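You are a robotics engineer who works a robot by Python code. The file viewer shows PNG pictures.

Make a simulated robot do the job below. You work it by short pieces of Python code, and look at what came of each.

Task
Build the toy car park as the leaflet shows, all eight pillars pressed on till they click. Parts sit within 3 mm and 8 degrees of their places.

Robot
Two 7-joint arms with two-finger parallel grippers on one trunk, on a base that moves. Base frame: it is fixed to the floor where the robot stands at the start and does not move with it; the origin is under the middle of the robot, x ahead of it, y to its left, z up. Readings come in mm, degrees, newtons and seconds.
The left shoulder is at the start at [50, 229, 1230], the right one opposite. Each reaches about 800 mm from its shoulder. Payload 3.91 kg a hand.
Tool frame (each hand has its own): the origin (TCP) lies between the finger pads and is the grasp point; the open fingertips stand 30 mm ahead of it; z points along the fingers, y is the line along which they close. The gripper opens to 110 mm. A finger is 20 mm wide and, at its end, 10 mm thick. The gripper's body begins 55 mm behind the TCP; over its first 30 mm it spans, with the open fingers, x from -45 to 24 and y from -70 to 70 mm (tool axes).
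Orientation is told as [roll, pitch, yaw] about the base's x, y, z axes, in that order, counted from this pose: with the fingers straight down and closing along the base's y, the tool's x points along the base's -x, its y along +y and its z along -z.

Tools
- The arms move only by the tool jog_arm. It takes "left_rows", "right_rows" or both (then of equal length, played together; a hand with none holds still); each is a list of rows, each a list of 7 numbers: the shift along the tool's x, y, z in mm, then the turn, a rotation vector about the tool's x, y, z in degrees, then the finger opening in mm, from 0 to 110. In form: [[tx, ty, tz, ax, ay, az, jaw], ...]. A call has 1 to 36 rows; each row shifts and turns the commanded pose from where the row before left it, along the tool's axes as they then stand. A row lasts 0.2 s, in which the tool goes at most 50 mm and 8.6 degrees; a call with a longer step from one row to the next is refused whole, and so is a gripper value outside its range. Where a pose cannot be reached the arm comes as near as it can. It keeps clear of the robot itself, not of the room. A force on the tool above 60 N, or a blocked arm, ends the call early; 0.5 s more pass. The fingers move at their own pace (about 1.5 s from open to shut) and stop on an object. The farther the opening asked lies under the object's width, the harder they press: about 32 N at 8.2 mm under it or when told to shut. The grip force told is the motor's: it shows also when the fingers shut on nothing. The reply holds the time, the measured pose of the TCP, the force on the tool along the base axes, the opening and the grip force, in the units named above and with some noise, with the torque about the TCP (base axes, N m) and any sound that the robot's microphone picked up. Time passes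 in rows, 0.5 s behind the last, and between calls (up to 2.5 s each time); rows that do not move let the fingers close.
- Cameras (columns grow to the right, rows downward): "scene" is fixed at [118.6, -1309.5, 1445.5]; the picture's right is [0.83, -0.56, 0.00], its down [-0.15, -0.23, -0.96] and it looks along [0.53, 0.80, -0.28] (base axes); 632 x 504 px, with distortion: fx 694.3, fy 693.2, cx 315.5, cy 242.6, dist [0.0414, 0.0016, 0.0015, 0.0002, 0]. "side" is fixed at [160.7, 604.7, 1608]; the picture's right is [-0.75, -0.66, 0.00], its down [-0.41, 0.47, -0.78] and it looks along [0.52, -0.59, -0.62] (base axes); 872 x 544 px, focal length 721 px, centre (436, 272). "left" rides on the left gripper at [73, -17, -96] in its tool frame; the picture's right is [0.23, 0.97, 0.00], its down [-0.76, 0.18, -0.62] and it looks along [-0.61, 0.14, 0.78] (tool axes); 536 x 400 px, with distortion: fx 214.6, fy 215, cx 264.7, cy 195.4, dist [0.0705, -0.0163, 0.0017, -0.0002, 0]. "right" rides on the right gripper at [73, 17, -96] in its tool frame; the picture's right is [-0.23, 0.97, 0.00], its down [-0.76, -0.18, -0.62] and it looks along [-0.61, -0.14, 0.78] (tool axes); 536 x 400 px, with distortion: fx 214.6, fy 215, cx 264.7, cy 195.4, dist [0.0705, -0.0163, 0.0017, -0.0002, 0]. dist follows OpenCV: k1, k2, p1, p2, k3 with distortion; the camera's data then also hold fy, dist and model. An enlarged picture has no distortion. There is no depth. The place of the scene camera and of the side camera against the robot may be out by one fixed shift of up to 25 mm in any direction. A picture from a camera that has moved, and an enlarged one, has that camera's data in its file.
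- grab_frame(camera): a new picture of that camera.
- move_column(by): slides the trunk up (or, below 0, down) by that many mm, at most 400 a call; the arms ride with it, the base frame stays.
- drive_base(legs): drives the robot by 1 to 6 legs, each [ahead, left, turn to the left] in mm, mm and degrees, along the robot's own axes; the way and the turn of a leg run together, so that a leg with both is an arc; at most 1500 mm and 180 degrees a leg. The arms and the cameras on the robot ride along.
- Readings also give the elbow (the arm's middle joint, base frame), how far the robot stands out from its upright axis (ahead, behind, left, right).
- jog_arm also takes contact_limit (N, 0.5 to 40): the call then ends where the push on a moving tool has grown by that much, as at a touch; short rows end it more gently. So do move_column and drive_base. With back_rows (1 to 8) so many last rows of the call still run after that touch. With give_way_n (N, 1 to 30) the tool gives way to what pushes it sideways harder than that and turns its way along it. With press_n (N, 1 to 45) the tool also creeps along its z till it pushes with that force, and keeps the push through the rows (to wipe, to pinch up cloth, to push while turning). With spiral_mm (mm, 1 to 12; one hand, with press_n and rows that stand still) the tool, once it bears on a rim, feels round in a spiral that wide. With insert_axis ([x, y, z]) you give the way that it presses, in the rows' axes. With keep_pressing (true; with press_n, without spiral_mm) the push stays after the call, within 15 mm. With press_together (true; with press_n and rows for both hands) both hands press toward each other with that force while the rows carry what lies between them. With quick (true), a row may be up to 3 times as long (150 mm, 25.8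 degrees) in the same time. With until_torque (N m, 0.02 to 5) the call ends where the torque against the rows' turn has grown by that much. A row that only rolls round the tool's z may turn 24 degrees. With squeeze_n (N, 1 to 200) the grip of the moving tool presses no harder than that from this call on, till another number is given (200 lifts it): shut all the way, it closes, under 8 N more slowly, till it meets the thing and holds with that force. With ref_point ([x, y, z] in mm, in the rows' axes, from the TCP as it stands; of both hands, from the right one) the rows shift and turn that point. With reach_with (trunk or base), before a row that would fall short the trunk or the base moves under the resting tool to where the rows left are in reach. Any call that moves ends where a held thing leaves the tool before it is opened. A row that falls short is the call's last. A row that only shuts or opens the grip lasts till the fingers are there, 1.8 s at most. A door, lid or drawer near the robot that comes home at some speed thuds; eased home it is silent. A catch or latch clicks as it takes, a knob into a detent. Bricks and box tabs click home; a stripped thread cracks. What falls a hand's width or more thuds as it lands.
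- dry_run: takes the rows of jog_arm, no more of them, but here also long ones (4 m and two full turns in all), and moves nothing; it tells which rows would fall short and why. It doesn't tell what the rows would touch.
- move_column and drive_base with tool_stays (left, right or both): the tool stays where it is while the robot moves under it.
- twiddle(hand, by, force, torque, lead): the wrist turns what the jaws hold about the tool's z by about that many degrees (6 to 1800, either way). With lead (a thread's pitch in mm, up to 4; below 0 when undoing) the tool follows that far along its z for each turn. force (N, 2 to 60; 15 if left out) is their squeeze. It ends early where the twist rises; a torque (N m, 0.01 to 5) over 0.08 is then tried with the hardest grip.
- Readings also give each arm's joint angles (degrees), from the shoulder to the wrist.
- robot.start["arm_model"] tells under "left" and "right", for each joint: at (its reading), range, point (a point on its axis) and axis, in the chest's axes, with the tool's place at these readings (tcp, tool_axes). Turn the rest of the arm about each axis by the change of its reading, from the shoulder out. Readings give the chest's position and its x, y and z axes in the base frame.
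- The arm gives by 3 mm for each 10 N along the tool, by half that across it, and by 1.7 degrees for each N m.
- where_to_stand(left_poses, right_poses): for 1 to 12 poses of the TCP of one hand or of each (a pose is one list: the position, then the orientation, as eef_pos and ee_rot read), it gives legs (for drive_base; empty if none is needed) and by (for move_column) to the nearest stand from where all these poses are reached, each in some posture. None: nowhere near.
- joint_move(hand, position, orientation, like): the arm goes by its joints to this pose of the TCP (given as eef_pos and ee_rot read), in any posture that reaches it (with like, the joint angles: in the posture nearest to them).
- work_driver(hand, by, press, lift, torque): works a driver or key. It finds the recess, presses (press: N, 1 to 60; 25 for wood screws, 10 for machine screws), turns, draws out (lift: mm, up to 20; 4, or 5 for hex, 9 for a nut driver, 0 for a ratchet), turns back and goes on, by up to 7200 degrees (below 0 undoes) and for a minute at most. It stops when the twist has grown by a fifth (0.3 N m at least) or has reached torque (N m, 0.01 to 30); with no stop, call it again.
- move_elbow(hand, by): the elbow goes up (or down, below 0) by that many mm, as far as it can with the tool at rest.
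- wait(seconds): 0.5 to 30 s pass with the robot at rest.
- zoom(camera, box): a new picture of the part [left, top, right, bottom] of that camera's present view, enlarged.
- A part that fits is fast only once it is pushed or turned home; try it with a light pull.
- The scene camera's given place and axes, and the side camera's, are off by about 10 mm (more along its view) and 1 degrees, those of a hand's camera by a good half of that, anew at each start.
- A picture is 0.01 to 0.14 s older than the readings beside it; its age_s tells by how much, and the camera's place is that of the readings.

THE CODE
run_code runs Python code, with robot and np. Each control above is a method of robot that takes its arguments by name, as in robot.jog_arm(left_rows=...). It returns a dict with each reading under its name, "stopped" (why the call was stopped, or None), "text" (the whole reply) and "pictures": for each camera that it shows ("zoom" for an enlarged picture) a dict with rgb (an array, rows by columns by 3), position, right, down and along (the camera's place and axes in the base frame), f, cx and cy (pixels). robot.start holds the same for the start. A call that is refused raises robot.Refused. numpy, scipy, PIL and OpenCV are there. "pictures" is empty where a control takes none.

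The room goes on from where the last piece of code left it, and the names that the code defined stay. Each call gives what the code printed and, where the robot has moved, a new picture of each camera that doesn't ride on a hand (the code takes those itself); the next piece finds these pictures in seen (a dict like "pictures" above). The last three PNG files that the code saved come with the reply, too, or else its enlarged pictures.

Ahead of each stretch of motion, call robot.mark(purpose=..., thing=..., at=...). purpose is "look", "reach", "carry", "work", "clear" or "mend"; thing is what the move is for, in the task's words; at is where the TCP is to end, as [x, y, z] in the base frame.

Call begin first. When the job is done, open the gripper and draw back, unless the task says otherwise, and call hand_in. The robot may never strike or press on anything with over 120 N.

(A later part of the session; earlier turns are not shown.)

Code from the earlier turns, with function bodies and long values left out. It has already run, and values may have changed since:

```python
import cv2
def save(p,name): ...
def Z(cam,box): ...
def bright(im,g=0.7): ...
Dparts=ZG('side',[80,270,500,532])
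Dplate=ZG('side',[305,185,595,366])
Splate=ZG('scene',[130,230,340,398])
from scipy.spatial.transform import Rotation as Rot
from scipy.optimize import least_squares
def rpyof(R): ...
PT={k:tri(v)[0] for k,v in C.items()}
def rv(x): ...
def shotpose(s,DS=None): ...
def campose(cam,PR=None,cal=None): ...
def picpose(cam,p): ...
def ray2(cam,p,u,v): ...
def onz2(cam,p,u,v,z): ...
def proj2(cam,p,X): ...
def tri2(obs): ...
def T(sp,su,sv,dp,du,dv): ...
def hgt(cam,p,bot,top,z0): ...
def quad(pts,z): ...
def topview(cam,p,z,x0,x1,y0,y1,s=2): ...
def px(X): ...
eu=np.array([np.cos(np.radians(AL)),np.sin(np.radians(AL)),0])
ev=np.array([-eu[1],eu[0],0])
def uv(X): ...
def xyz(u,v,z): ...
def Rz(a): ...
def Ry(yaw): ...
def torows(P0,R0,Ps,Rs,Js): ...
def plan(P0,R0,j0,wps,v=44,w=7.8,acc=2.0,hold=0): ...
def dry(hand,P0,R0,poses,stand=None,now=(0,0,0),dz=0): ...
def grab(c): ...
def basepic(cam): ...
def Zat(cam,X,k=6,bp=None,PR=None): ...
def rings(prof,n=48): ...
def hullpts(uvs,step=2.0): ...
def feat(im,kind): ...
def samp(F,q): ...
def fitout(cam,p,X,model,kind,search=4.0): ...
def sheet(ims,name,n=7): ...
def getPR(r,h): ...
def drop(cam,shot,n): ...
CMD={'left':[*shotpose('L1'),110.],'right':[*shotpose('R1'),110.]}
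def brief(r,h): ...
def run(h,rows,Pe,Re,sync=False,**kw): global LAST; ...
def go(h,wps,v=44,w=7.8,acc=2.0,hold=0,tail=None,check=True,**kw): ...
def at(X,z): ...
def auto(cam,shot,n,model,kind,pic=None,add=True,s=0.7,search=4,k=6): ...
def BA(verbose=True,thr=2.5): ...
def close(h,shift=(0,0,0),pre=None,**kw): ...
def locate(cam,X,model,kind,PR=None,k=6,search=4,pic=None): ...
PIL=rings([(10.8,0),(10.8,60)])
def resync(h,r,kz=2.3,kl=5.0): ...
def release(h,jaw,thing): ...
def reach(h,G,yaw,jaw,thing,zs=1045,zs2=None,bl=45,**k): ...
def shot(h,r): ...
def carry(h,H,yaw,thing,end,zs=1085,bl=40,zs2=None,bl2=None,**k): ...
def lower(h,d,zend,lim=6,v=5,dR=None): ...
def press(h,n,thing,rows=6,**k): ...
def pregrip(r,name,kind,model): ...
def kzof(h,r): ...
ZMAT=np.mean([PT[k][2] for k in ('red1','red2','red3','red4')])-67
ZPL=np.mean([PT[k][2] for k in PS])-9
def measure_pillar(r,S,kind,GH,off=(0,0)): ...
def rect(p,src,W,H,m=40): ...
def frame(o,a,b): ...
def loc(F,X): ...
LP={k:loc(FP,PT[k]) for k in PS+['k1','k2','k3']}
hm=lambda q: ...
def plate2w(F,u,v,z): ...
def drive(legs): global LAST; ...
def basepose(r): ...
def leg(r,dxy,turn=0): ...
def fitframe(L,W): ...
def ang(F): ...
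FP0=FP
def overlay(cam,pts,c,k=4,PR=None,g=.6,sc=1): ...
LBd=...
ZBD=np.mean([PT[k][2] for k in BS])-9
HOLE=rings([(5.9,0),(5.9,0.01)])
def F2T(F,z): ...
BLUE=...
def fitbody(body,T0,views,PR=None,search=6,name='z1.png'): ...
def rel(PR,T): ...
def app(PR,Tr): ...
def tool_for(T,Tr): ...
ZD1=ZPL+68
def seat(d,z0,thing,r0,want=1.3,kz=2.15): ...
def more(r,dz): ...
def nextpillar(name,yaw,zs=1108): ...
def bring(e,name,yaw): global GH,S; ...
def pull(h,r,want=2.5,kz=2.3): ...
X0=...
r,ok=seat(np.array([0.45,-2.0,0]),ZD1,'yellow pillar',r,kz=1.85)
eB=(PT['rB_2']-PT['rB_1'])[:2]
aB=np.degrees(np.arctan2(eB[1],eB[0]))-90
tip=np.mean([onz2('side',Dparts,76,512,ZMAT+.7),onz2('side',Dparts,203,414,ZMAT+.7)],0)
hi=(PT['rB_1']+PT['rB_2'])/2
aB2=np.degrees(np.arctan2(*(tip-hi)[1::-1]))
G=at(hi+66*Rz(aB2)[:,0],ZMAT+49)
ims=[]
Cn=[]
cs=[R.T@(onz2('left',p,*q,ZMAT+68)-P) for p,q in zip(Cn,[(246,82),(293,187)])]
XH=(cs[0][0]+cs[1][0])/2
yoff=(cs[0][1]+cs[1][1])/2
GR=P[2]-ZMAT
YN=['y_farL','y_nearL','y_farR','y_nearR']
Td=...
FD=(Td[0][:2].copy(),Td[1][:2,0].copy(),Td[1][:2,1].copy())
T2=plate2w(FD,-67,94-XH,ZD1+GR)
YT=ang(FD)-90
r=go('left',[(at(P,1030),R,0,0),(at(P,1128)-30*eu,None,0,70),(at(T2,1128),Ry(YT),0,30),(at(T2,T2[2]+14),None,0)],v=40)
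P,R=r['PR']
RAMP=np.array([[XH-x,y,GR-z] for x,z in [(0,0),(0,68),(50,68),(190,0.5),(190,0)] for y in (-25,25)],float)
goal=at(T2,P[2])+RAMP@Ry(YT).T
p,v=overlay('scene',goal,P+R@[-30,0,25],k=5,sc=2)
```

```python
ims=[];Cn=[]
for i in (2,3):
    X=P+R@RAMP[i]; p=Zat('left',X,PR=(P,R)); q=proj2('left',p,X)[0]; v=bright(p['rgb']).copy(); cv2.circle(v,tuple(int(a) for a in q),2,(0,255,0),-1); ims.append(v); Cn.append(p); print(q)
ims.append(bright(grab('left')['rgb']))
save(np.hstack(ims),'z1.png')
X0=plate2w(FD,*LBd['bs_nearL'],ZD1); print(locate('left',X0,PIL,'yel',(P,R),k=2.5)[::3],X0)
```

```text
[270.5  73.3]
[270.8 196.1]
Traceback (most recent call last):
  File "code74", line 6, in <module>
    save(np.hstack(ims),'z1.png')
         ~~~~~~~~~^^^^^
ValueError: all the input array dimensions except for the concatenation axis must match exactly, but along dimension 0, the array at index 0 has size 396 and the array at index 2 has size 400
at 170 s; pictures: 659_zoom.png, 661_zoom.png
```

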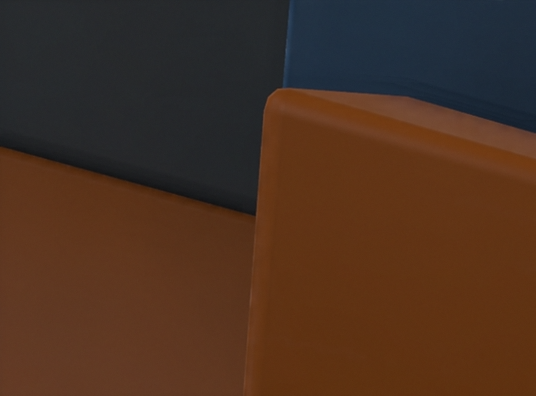

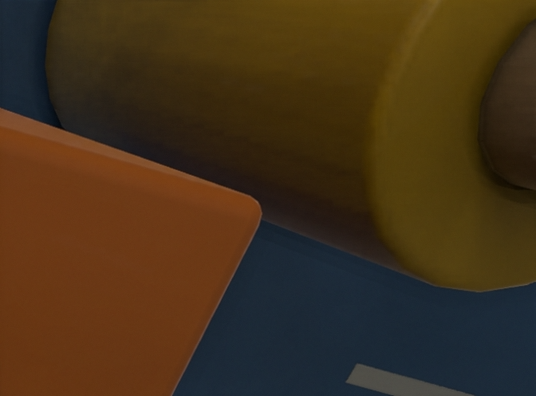

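```python
f=lambda x: np.concatenate([proj2('left',p,P+R@(RAMP[i]+x))[0]-q for p,i,q in zip(Cn,(2,3),[(266,86),(267,201)])])
sol=least_squares(f,np.zeros(3)); print(sol.x,f(sol.x))
X0=plate2w(FD,*LBd['bs_nearL'],ZD1); Xn,im,_,q=locate('left',X0,PIL,'yel',(P,R),k=2); print(Xn-X0,q)
off=R@sol.x; Pr=P+off; print('ramp offset from goal',Pr-T2)
pts=Pr+RAMP@R.T; print(proj2('scene',Zat('scene',P+R@[-30,0,25],k=5),pts[[0,2,8,9]])*2+.5,'seen (266,537) (249,226) (822,738) (1022,685)')
```

```text
[-0.4 -0.1 -0.1] [ 0.8 -2.9 -1.   3.3]
[0.1 0.3 0. ] (0.05, 0.58)
ramp offset from goal [ 1.4 -0.6 12.1]
[[ 264.9  541.6]
 [ 248.8  228.5]
 [ 822.2  748.6]
 [1024.4  693. ]] seen (266,537) (249,226) (822,738) (1022,685)
at 170 s; pictures: 664_zoom.png, 665_zoom.png
```

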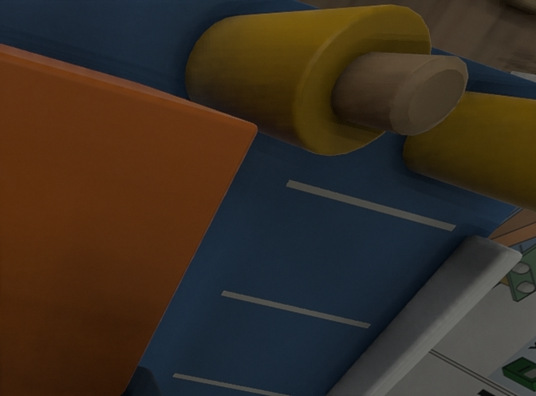

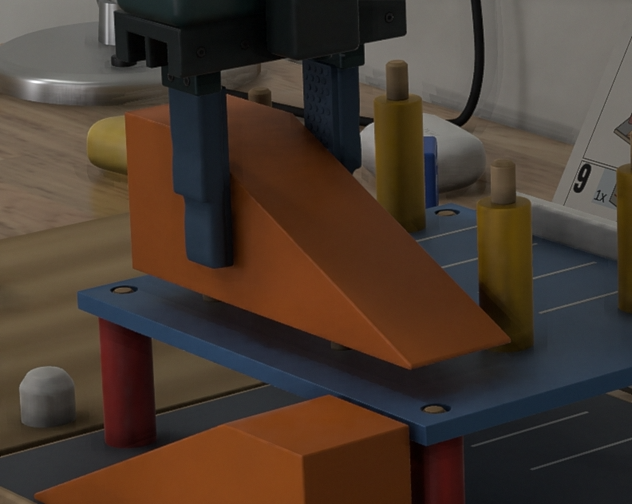

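```python
Pc=CMD['left'][0]
r=go('left',[(Pc+[-1.3,0.7,-2.0],Ry(YT-0.15),0,1),(Pc+[-1.3,0.7,-15.5],None,0)],v=2.5,check=False,contact_limit=7)
print('gap',r['PR'][0][2]-T2[2])
goal=T2+RAMP@Ry(YT).T
p,v=overlay('scene',goal,T2+R@[-30,0,25],k=5,sc=2); save(v,'z1.png')
```

```text
9 rows
t=172.4 left pos [ 684.8  -13.6 1040.3] rot [-0.1, 0.1, -79.6] F [0.0, 0.0, -0.5] T [0.13, -0.05, 0.06] w 50.0 g 32.1 | J [84.7, 48.0, -82.7, 103.8, 87.4, -94.1, 1.0] el [617.2, 278.8, 1209.7] chest z 1228.2 stopped None
   > left joints allow a turn about the tool's z of: [170.0, -170.0]
   err [ 0.64 -0.35  1.36] [ 0.06  0.15 -0.1 ]
gap -0.13568984273479145
at 172 s; pictures: scene, side, z1.png
```

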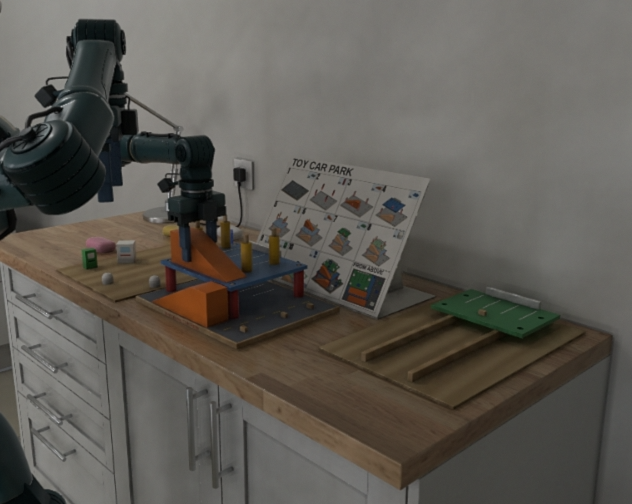

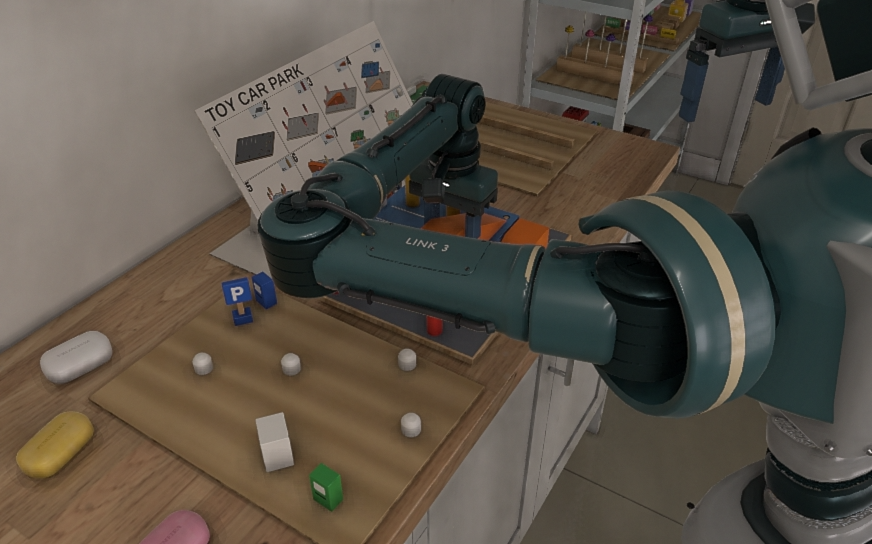

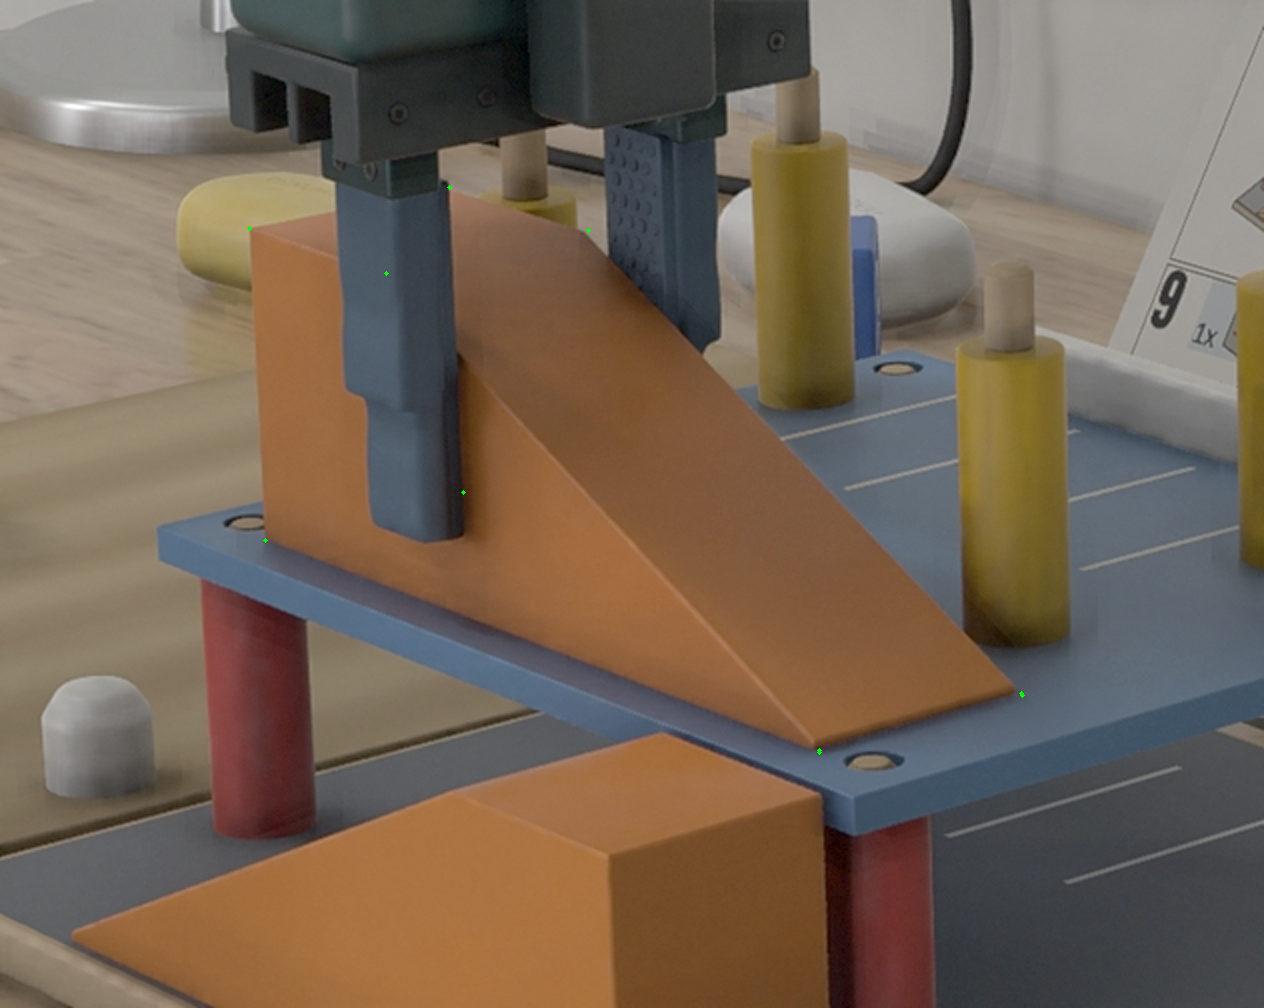

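```python
CMD['left'][0]=r['PR'][0]-[0,0,0.7]
r=release('left',64,'ramp'); CMD['left'][0]=r['PR'][0]
P,R,j=CMD['left']; robot.mark(purpose='clear',thing='ramp',at=at(P,1118).tolist())
r=go('left',[(at(P,1095),R,64,0),(at(P,1118),R,28)])
goal=T2+RAMP@Ry(YT).T
p,v=overlay('scene',goal,T2+R@[-30,0,25],k=5,sc=1); save(v,'z1.png')
LG={'gh_farL':(57,102),'gh_nearL':(-17,102),'gh_nearR':(-17,-64),'gh_farR':(57,-64)}
FG=fitframe(list(LG.values()),[PT[k] for k in LG]); print(loc(FG,PT['gk']),PT['gk'],[PT[k][2] for k in LG])
GREEN={k:(np.array([*v,0.]),HOLE,'dark') for k,v in LG.items()}
def box(a,b,h0,h1,c=0):
    return np.array([[sx*(a/2-k),sy*(b/2-k),z] for sx in(1,-1) for sy in(1,-1) for z,k in ((h0,0),(h1-c,0),(h1,c))],float)
KEY=box(10,16,-9,0,0.6); GREEN['key']=(np.array([-11,19,9.]),KEY,'wood')
Tg=fitbody(GREEN,F2T(FG,ZBD),{'scene':list(GREEN),'side':['gh_nearR','gh_farR','key']},name='z2.png',search=3)
print(Tg[0],Rot.from_matrix(Tg[1]).as_euler('xyz',degrees=True))
b,hd=basepose(r); stB2=xyz(228,-680,0)[:2]; GG=Tg[0]+Tg[1]@[-11,19,31]
print(GG,dry('left',*CMD['left'][:2],[(at(GG,1040),-80),(GG,-80),(at(GG,1060),-80),(at(GG,1120)-130*eu,-80),(plate2w(FD,-11,19,1120),-80),(plate2w(FD,-11,19,1090),-80)],(*stB2,hd),(*b,hd)))
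```

```text
t=173.0 left pos [ 684.4  -13.2 1038.3] rot [-0.1, 0.1, -79.6] F [0.4, -0.1, 0.5] T [0.0, 0.0, -0.01] w 63.6 g 0.0 | J [84.6, 47.9, -82.8, 103.8, 87.3, -94.1, 1.0] el [617.2, 278.8, 1209.7] chest z 1228.1 stopped None
   > left_mean force: [0.07, -0.11, -0.49]
   > right_mean force: [-0.02, -0.26, -0.32]
   > left joints allow a turn about the tool's z of: [170.0, -170.0]
   err [ 0.15 -0.34 -0.25] [ 0.04  0.1  -0.11]
4 rows
t=174.2 left pos [ 682.1  -13.6 1118.3] rot [0.0, 0.0, -79.5] F [0.0, -0.5, -0.2] T [0.02, -0.01, -0.01] w 28.5 g 0.0 | J [91.7, 46.7, -77.5, 102.2, 94.2, -103.2, 1.6] el [619.4, 273.4, 1236.5] chest z 1228.1 stopped None
   > left joints allow a turn about the tool's z of: [170.0, -170.0]
   err [-1.28  0.27  0.57] [-0.02  0.   -0.07]
frame [1087.  -450.6] angle 9.8 resid [0.1 0.1 0.  0.1]
[-11.2  19.2] [1072.7 -433.6  948. ] [np.float64(939.10209885091), np.float64(939.1174763690315), np.float64(939.121584102568), np.float64(939.1123208850198)]
shift [ 1.16  0.86 -0.55] turn [-0.08  0.03  0.16] sd [0.5  0.44 0.28 0.15 0.17 0.14] hand slack [0. 0. 0.] res [0.03 0.15 0.49 0.41 0.98 2.74 1.81 2.12]
[1088.1 -449.8  938.8] [-0.1  0.  10. ]
[1074.  -432.9  969.8] every row is in reach
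at 174 s; pictures: scene, side, z1.png, z2.png
```

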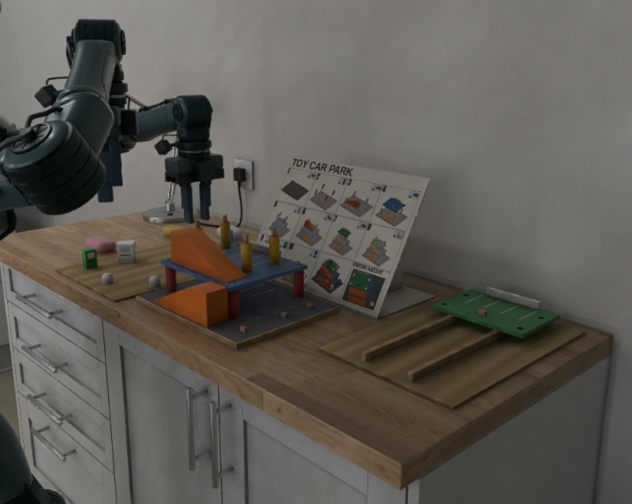

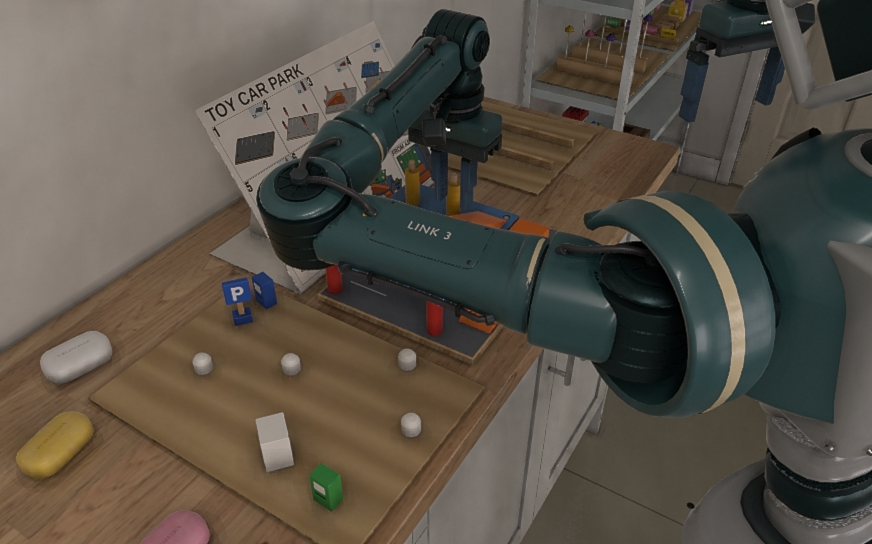

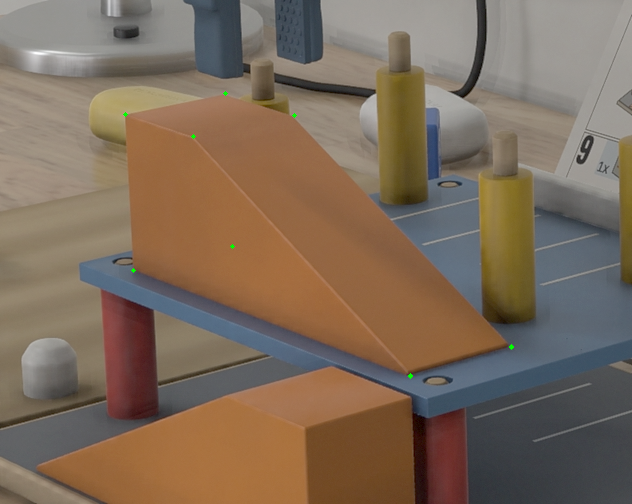

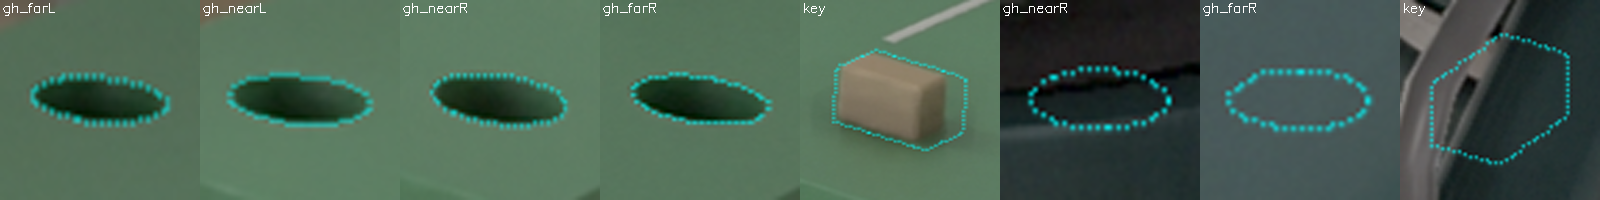

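```python
Q0=Rz(ang(FP0))
for a_ in (6,7,8):
    for b_ in (14,16,18):
        for h_ in (8,9):
            M_=box(a_,b_,-h_,0,0.6)@Q0.T
            o=[fitout(c,p,plate2w(FP0,*LP[k],ZPL+h_),M_,'wood',3)[1:3] for c,p in (('side',Dplate),('scene',Splate)) for k in ('k1','k2')]
            print(a_,b_,h_,np.round(np.array(o).T.ravel(),2).tolist())
GG=plate2w(FG,-11.1,19.1,ZBD+31)
robot.mark(purpose='reach',thing='green deck',at=GG.tolist())
r=drive([leg(r,stB2-b)])
YG=ang(FG)-90
r=go('left',[(at(GG,1050),Ry(YG),26,45),(at(GG,GG[2]+20),None,None)])
save(bright(Z('left',[0,0,536,400])['rgb']),'z1.png')
```

```text
6 14 8 [0.74, 0.71, 0.44, 0.47, 0.47, 0.55, 0.82, 0.69]
6 14 9 [0.71, 0.63, 0.32, 0.33, 0.43, 0.35, 0.34, 0.57]
6 16 8 [0.43, 0.29, -0.17, -0.12, 0.63, 0.89, 0.65, 1.16]
6 16 9 [0.31, 0.21, -0.21, -0.28, 0.5, 0.46, 0.91, 1.33]
6 18 8 [0.2, 0.07, 0.83, 0.92, 0.97, 1.62, 0.3, 0.27]
6 18 9 [0.02, 0.59, 0.4, 0.48, 0.49, 0.91, 0.37, 0.38]
7 14 8 [0.32, 0.33, 0.26, 0.42, 0.5, 0.6, 0.84, 0.94]
7 14 9 [0.21, 0.17, -0.04, 0.02, 0.63, 0.52, 0.54, 0.43]
7 16 8 [-0.15, -0.23, -0.17, 0.01, 1.15, 0.66, 1.49, 0.79]
7 16 9 [-0.1, -0.18, -0.6, 0.11, 0.46, 0.7, 0.58, 0.55]
7 18 8 [0.57, 0.56, 0.55, 0.73, 0.31, 0.34, 0.29, 0.32]
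7 18 9 [0.37, 0.31, 0.12, 0.23, 0.37, 0.39, 0.3, 0.24]
8 14 8 [0.11, 0.13, 0.18, 0.33, 0.4, 0.42, 0.44, 0.42]
8 14 9 [-0.18, -0.18, -0.27, -0.15, 0.26, 0.29, 0.5, 0.57]
8 16 8 [-0.33, -0.3, -0.24, 0.38, 1.0, 0.82, 0.53, 0.71]
8 16 9 [-0.61, -0.66, -0.64, -0.19, 0.8, 0.64, 0.9, 0.91]
8 18 8 [0.09, 0.13, 0.27, 0.43, 0.79, 0.61, 0.56, 0.49]
8 18 9 [-0.12, -0.15, -0.16, -0.02, 0.34, 0.35, 0.34, 0.42]
t=178.9 left pos [ 847.8 -632.6 1117.9] rot [0.1, 0.0, -79.8] F [0.8, 0.2, 0.2] T [0.03, -0.02, -0.01] w 28.5 g 0.0 | J [91.7, 46.6, -77.5, 102.2, 94.1, -103.2, 1.7] el [784.4, -347.7, 1236.0] chest z 1226.1 stopped None
robot [346.6, -629.1, -25.3] [346.9, -628.1, 1226.1]
11 rows
t=182.0 left pos [1072.5 -434.4  990.8] rot [-0.1, 0.3, -80.3] F [-0.3, 0.2, 0.8] T [0.01, 0.03, 0.01] w 26.4 g 0.1 | J [81.0, 45.2, -79.3, 40.1, 82.5, -88.1, -60.7] el [783.4, -355.1, 1194.9] chest z 1226.1 stopped None
   > left joints allow a turn about the tool's z of: [110.0, -230.0]
   err [-0.19 -0.75  0.16] [ 0.3   0.15 -0.12]
at 182 s; pictures: scene, side, z1.png
```

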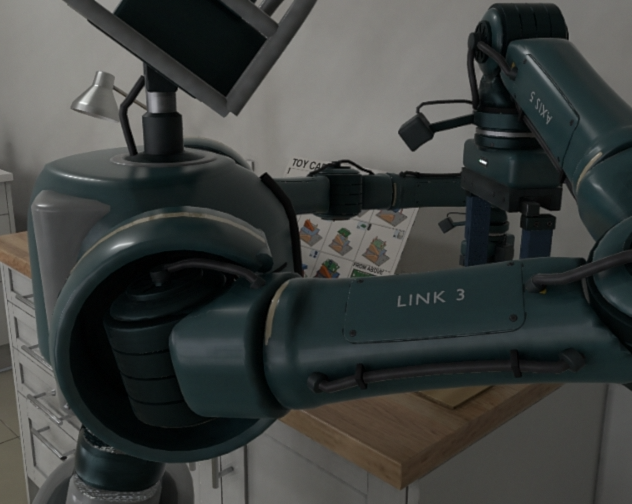

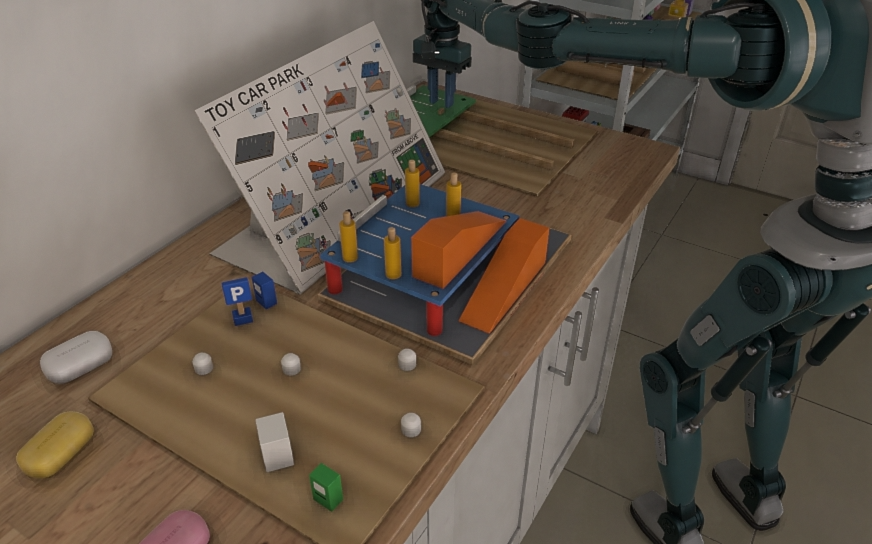

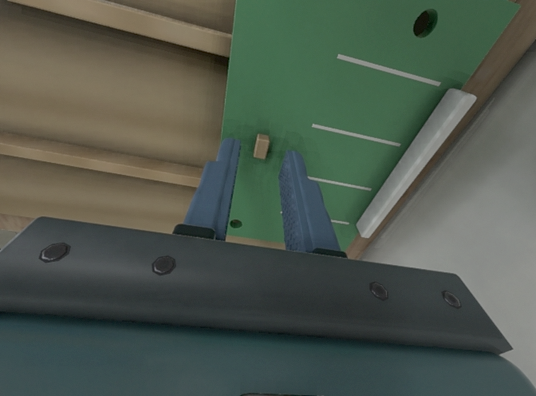

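```python
P,R=r['PR']; Q=Rz(ang(FG)); X0=plate2w(FG,-11.1,19.1,ZBD+9); p=Zat('left',X0,PR=(P,R))
for a_ in (7,8,9):
    for b_ in (14,15,16,18): print(a_,b_,np.round(fitout('left',p,X0,box(a_,b_,-9,0,0.6)@Q.T,'wood',3)[1:3],2),end='; ')
v=bright(p['rgb']).copy()
for q in proj2('left',p,X0+box(8,16,-9,0)@Q.T): cv2.circle(v,tuple(int(round(a)) for a in q),1,(0,255,0),-1)
save(cv2.resize(v,None,fx=2,fy=2),'z1.png')
Td=fitbody(BLUE,F2T(FD,ZD1),{'side':['y_farL','y_nearL','y_farR']},name=None,search=3)
print(Td[0],Rot.from_matrix(Td[1]).as_euler('xyz',degrees=True),FD[0])
PIN=rings([(5,-17),(5,-1.5),(3.5,0)])
for n in ('bs_farL','bs_nearL','bs_farR','bs_nearR'):
    X0=plate2w(FD,*LBd[n],ZD1+77); pp=Zat('side',X0); F_=fitout('side',pp,X0-[0,0,17],rings([(10.8,0),(10.8,-25)]),'yel',3); print(n,F_[4],F_[1:3])
```

```text
7 14 [0.6 0.4]; 7 15 [0.6 0.3]; 7 16 [0.6 0.4]; 7 18 [0.6 0.4]; 8 14 [0.  0.8]; 8 15 [0.1 0.5]; 8 16 [0.1 0.5]; 8 18 [0.1 0.5]; 9 14 [-0.3  0.5]; 9 15 [-0.4  0.8]; 9 16 [-0.4  0.6]; 9 18 [-0.3  0.6]; shift [-0.23  0.01  0.2 ] turn [-0.1   0.04 -0.08] sd [1.58 1.51 1.58 0.15 0.21 0.08] hand slack [0. 0. 0.] res [0. 0. 0.]
[755.7 -28.7 991.5] [-0.1  0.1 10.6] [756.  -28.7]
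bs_farL [0.2 0.5] (np.float64(0.014504400840618726), np.float64(0.3726566032815166))
bs_nearL [0.  0.5] (np.float64(0.06460377109501872), np.float64(0.13674358652256002))
bs_farR [0.3 0.8] (np.float64(0.07485941656640623), np.float64(0.5775061578367056))
bs_nearR [0.2 0.5] (np.float64(0.04830328525406323), np.float64(0.44501982324357614))
at 182 s; pictures: z1.png
```

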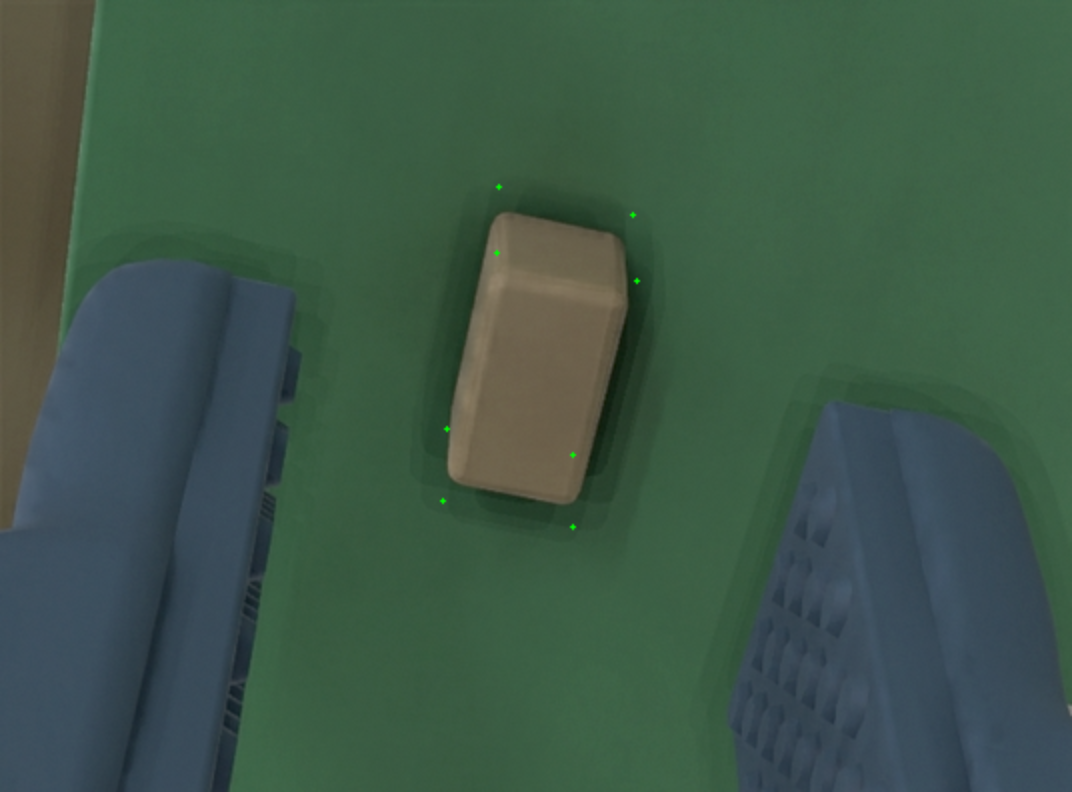

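```python
KEY=box(8,13,-9,0,0.6); GREEN['key']=(np.array([-11.1,19.1,9.]),KEY,'wood')
P,R=r['PR']; Pc=CMD['left'][0]
r=go('left',[(Pc+[0,0.3,ZBD+29.6-P[2]],None,20)],v=5,check=False,contact_limit=3)
print(r['PR'][0]-GG,'tips over deck',r['PR'][0][2]-30-ZBD)
r=close('left'); PG,RG=r['PR']
robot.mark(purpose='carry',thing='green deck',at=plate2w(FD,-11.1,19.1,ZD1+68+30.5).tolist())
P,R,j=CMD['left']
r=go('left',[(at(P,P[2]+30),R,0)],v=9,acc=2,hold=2)
Tr=rel((PG,RG),F2T(FG,ZBD))
save(bright(grab('left')['rgb']),'z2.png')
Tg=fitbody(GREEN,app(r['PR'],Tr),{'side':['gh_nearR','gh_farR'],'left':['gh_farL','gh_nearR']},r['PR'])
print(Tg[0],Rot.from_matrix(Tg[1]).as_euler('xyz',degrees=True))
save(bright(Zat('side',Tg[0],k=5)['rgb']),'z3.png')
```

```text
7 rows
t=184.0 left pos [1073.7 -434.7  969.7] rot [0.0, 0.2, -80.3] F [-0.3, 0.0, 1.9] T [0.01, -0.01, 0.0] w 20.0 g 0.0 | J [78.7, 44.5, -78.9, 38.8, 82.4, -85.8, -61.4] el [783.9, -353.2, 1188.8] chest z 1226.7 stopped None
   > left joints allow a turn about the tool's z of: [110.0, -230.0]
   err [-0.18 -1.68  0.76] [ 0.21  0.03 -0.11]
[-0.2 -1.4 -0.8] tips over deck 0.19643162941088121
t=184.8 left pos [1073.6 -434.9  969.8] rot [0.0, 0.1, -80.3] F [0.3, 0.5, 2.1] T [0.01, -0.03, -0.04] w 7.3 g 32.1 | J [78.6, 44.6, -78.9, 39.0, 82.4, -85.7, -61.2] el [783.9, -353.2, 1188.8] chest z 1226.6 stopped None
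   > left_mean force: [0.34, 0.39, 2.68]
   > right_mean force: [0.02, -0.02, -0.15]
   > left joints allow a turn about the tool's z of: [110.0, -230.0]
   err [-0.26 -1.91  0.86] [ 0.14 -0.02 -0.11]
8 rows
t=186.5 left pos [1071.4 -433.3  999.1] rot [-0.1, 0.2, -80.3] F [-0.1, 0.3, -0.7] T [-0.01, 0.05, 0.0] w 7.2 g 32.0 | J [82.3, 45.6, -81.1, 40.5, 83.8, -88.3, -60.5] el [785.2, -351.6, 1200.8] chest z 1229.3 stopped None
   > left_mean force: [-0.38, 0.08, -0.92]
   > right_mean force: [0.15, 0.25, -0.29]
   > left joints allow a turn about the tool's z of: [110.0, -230.0]
   err [-1.16 -0.96  0.11] [ 0.17  0.14 -0.09]
shift [ -2.74 -10.35  10.28] turn [13.82  4.72  9.01] sd [0.67 0.75 0.92 0.83 0.2  0.54] hand slack [ 0.14  0.51 -5.46] res [0.13 0.05 0.01 0.07]
[1083.2 -460.   978.8] [14.6  1.3 19.1]
at 187 s; pictures: scene, side, z2.png, z1.png, z3.png
```

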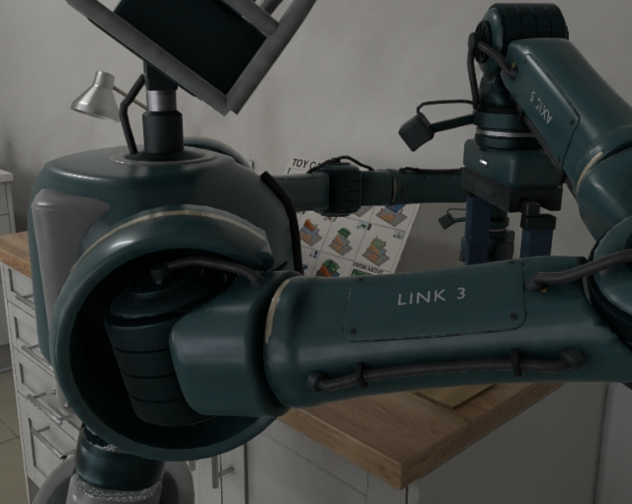

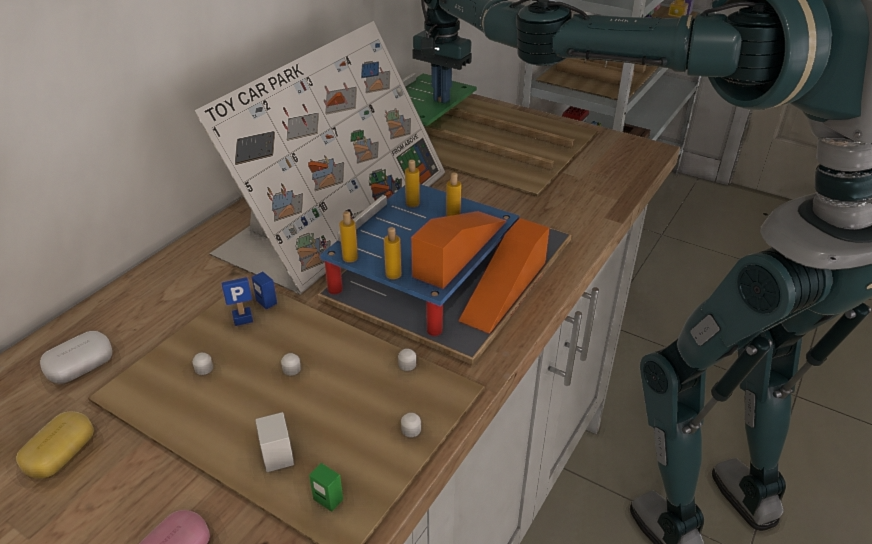

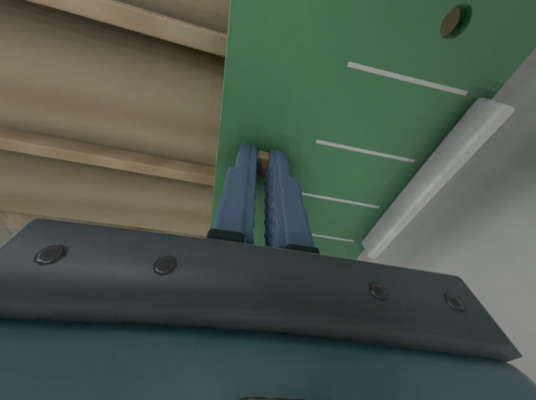

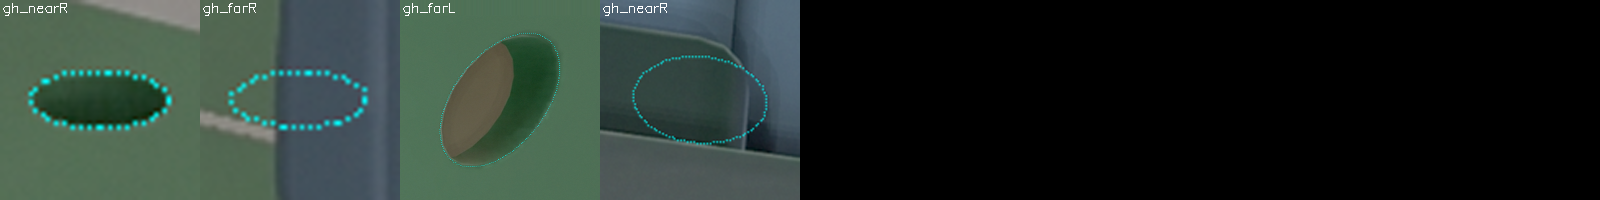

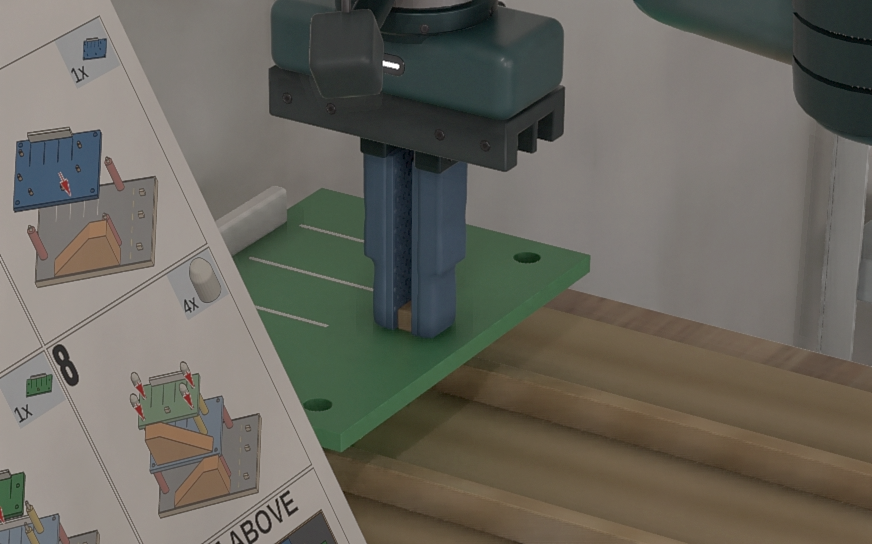

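```python
Tg=fitbody(GREEN,app(r['PR'],Tr),{'side':['gh_nearR','gh_nearL'],'left':['gh_farL']},r['PR'],search=3)
print(Tg[0],Rot.from_matrix(Tg[1]).as_euler('xyz',degrees=True))
ZD2=ZD1+68
Ph,Rh=tool_for(F2T(FD,ZD2+17+5),Tr); P,R,j=CMD['left']; print(Ph,rpyof(Rh))
u0,v0=uv(P)
r=go('left',[(xyz(790,v0+10,Ph[2]+12),Rh,0,90),(at(Ph,Ph[2]+12),None,0,12),(Ph,None,0)],v=32,acc=3,hold=1)
p=Zat('side',plate2w(FD,20,19,1050),k=3); save(bright(p['rgb']),'z2.png'); save(bright(grab('left')['rgb']),'z3.png')
```

```text
shift [ 0.25 -0.42 -0.96] turn [-0.18  0.69 -0.12] sd [0.36 0.39 0.32 0.14 0.68 0.08] hand slack [-0.02 -0.01 -0.01] res [0. 0. 0.]
[1086.2 -450.1  967.6] [0.  0.9 9.7]
[ 741.3  -13.7 1111.6] [  0.    0.1 -79.4]
26 rows
t=191.8 left pos [ 740.9  -14.3 1111.1] rot [-0.2, 0.2, -79.2] F [0.5, -0.7, -1.6] T [0.0, 0.05, 0.0] w 7.2 g 31.9 | J [78.9, 123.0, -74.6, 76.8, 94.3, -97.4, -99.3] el [469.7, -135.7, 1263.9] chest z 1228.3 stopped None
   > left joints allow a turn about the tool's z of: [70.0, -270.0]
   err [-0.4  -0.31 -0.43] [0.05 0.25 0.15]
at 192 s; pictures: scene, side, z1.png, z2.png, z3.png
```

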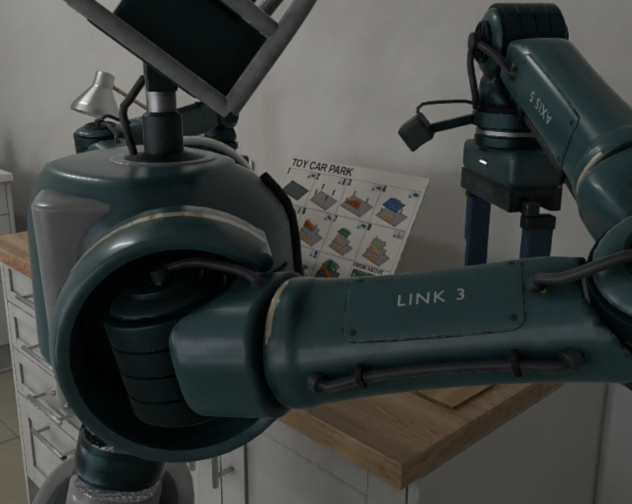

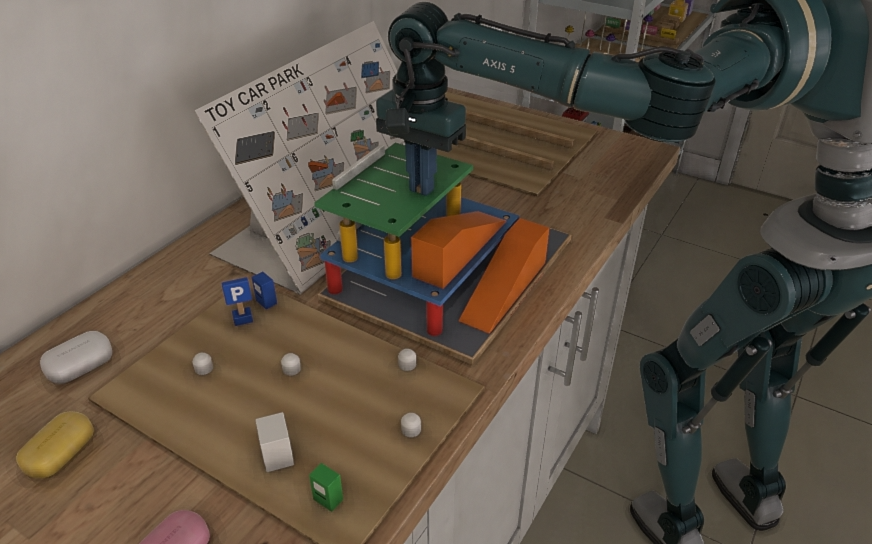

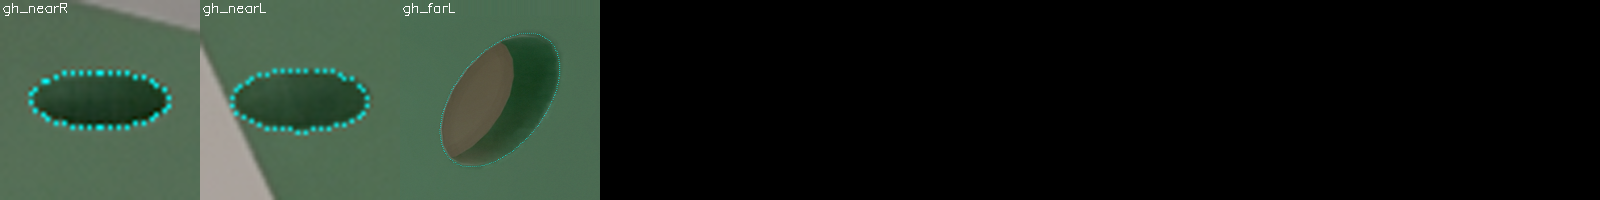

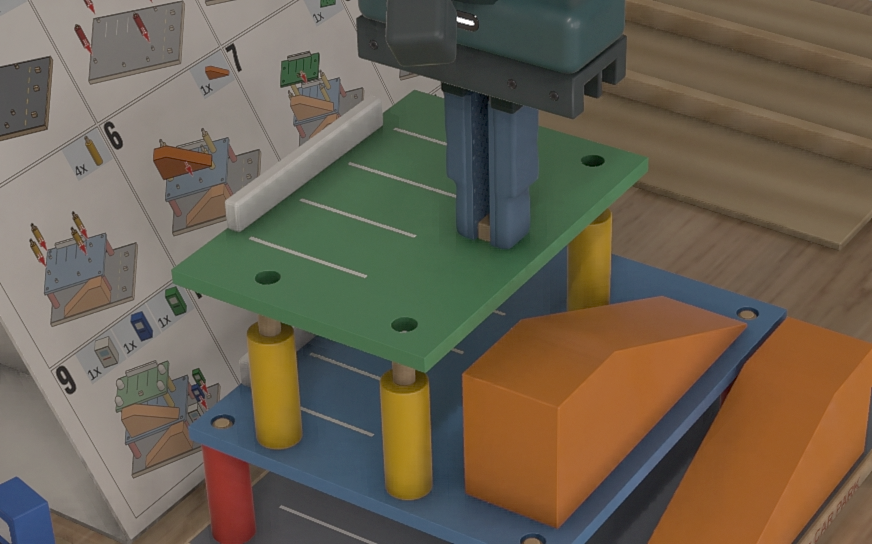

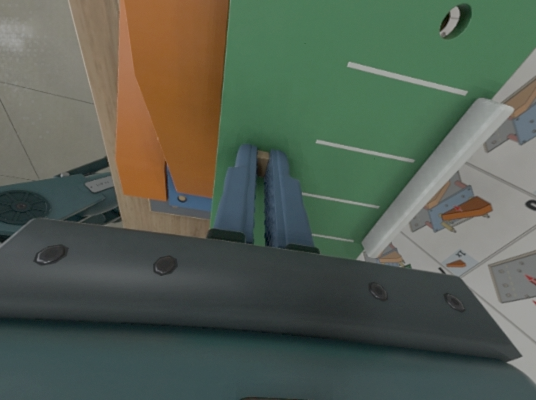

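```python
Tr=rel(r['PR'],app(r['PR'],Tr)); 
GREEN['gh_farL2']=(GREEN['gh_farL'][0],HOLE,'dark')
T0=app(r['PR'],rel((LASTPR:=r['PR']),app(r['PR'],Tr)))
Tg=fitbody(GREEN,T0,{'side':['gh_nearR','gh_nearL','gh_farL'],'left':['gh_farL']},r['PR'],search=3)
print(Tg[0],Rot.from_matrix(Tg[1]).as_euler('xyz',degrees=True),FD[0],ang(FD))
ims=[]
for n in ('farL','nearL','nearR'):
    Hc=Tg[0]+Tg[1]@GREEN['gh_'+n][0]; X0=plate2w(FD,*LBd['bs_'+n],ZD1+60)
    pp=Zat('side',X0); c,gr,e_,im,dm=fitout('side',pp,X0,rings([(10.8,0),(10.8,-60)]),'yel',3); ims.append(im)
    print(n,'hole',Hc,'pillar',onz2('side',pp,*c,X0[2]),'map',X0)
sheet(ims,'z2.png',3)
```

```text
shift [-0.12 -0.68 -0.19] turn [-0.13  0.1  -0.15] sd [0.37 0.37 0.33 0.08 0.2  0.08] hand slack [-0.29 -0.12 -0.2 ] res [0.   0.   0.04 0.03]
[ 755.4  -29.7 1080.6] [-0.   0.4 10.7] [756.  -28.7] 10.701182109570222
farL hole [ 792.4   81.2 1080.3] pillar [ 793.    82.  1051.3] map [ 793.    82.1 1051.3]
nearL hole [ 719.7   67.4 1080.7] pillar [ 720.4   68.2 1051.3] map [ 720.3   68.3 1051.3]
nearR hole [ 750.5  -95.7 1080.8] pillar [ 750.   -93.8 1051.3] map [ 751.1  -94.8 1051.3]
at 192 s; pictures: z1.png, z2.png
```

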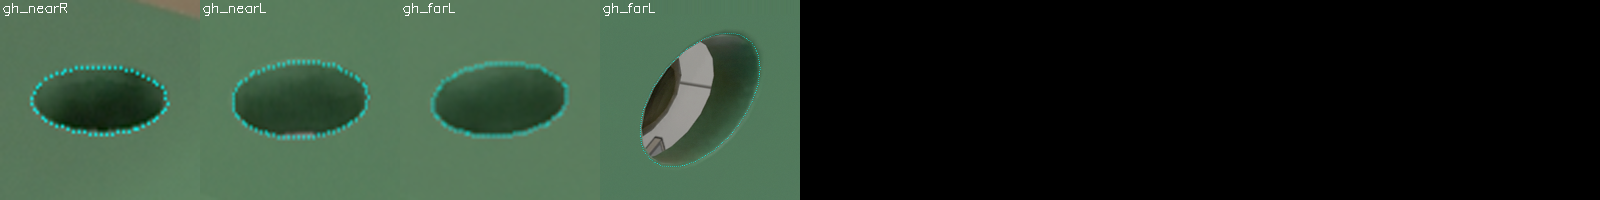

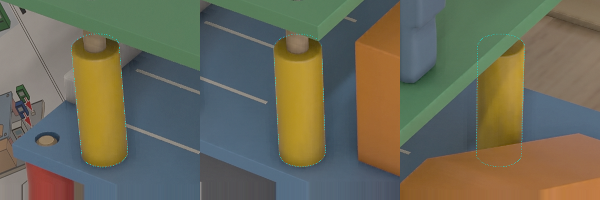

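```python
Tr=rel(r['PR'],Tg); Pc,Rc,j=CMD['left']; dR=rv(-0.25*ev); dd=np.array([0.45,0.65,0])
r=go('left',[(Pc+dd+[0,0,-2],dR@Rc,0,1),(Pc+dd+[0,0,-(Tg[0][2]-ZD2)-1.2],None,0)],v=2.5,check=False,contact_limit=3.5)
print(app(r['PR'],Tr)[0],ZD2)
p=Zat('side',plate2w(FD,20,19,1050),k=3); save(bright(p['rgb']),'z2.png')
```

```text
12 rows
t=194.4 left pos [ 741.5  -13.7 1090.3] rot [0.4, 0.0, -79.1] F [0.5, 0.1, 0.8] T [-0.01, 0.04, 0.01] w 7.2 g 31.6 | J [80.4, 123.4, -79.0, 77.7, 94.4, -93.7, -99.1] el [464.1, -135.9, 1258.5] chest z 1228.4 stopped None
   > left joints allow a turn about the tool's z of: [70.0, -270.0]
   err [ 0.01 -0.13  0.81] [-0.06 -0.09  0.25]
[ 756.5  -28.8 1059.5] 1059.3388378917139
at 194 s; pictures: scene, side, z2.png
```

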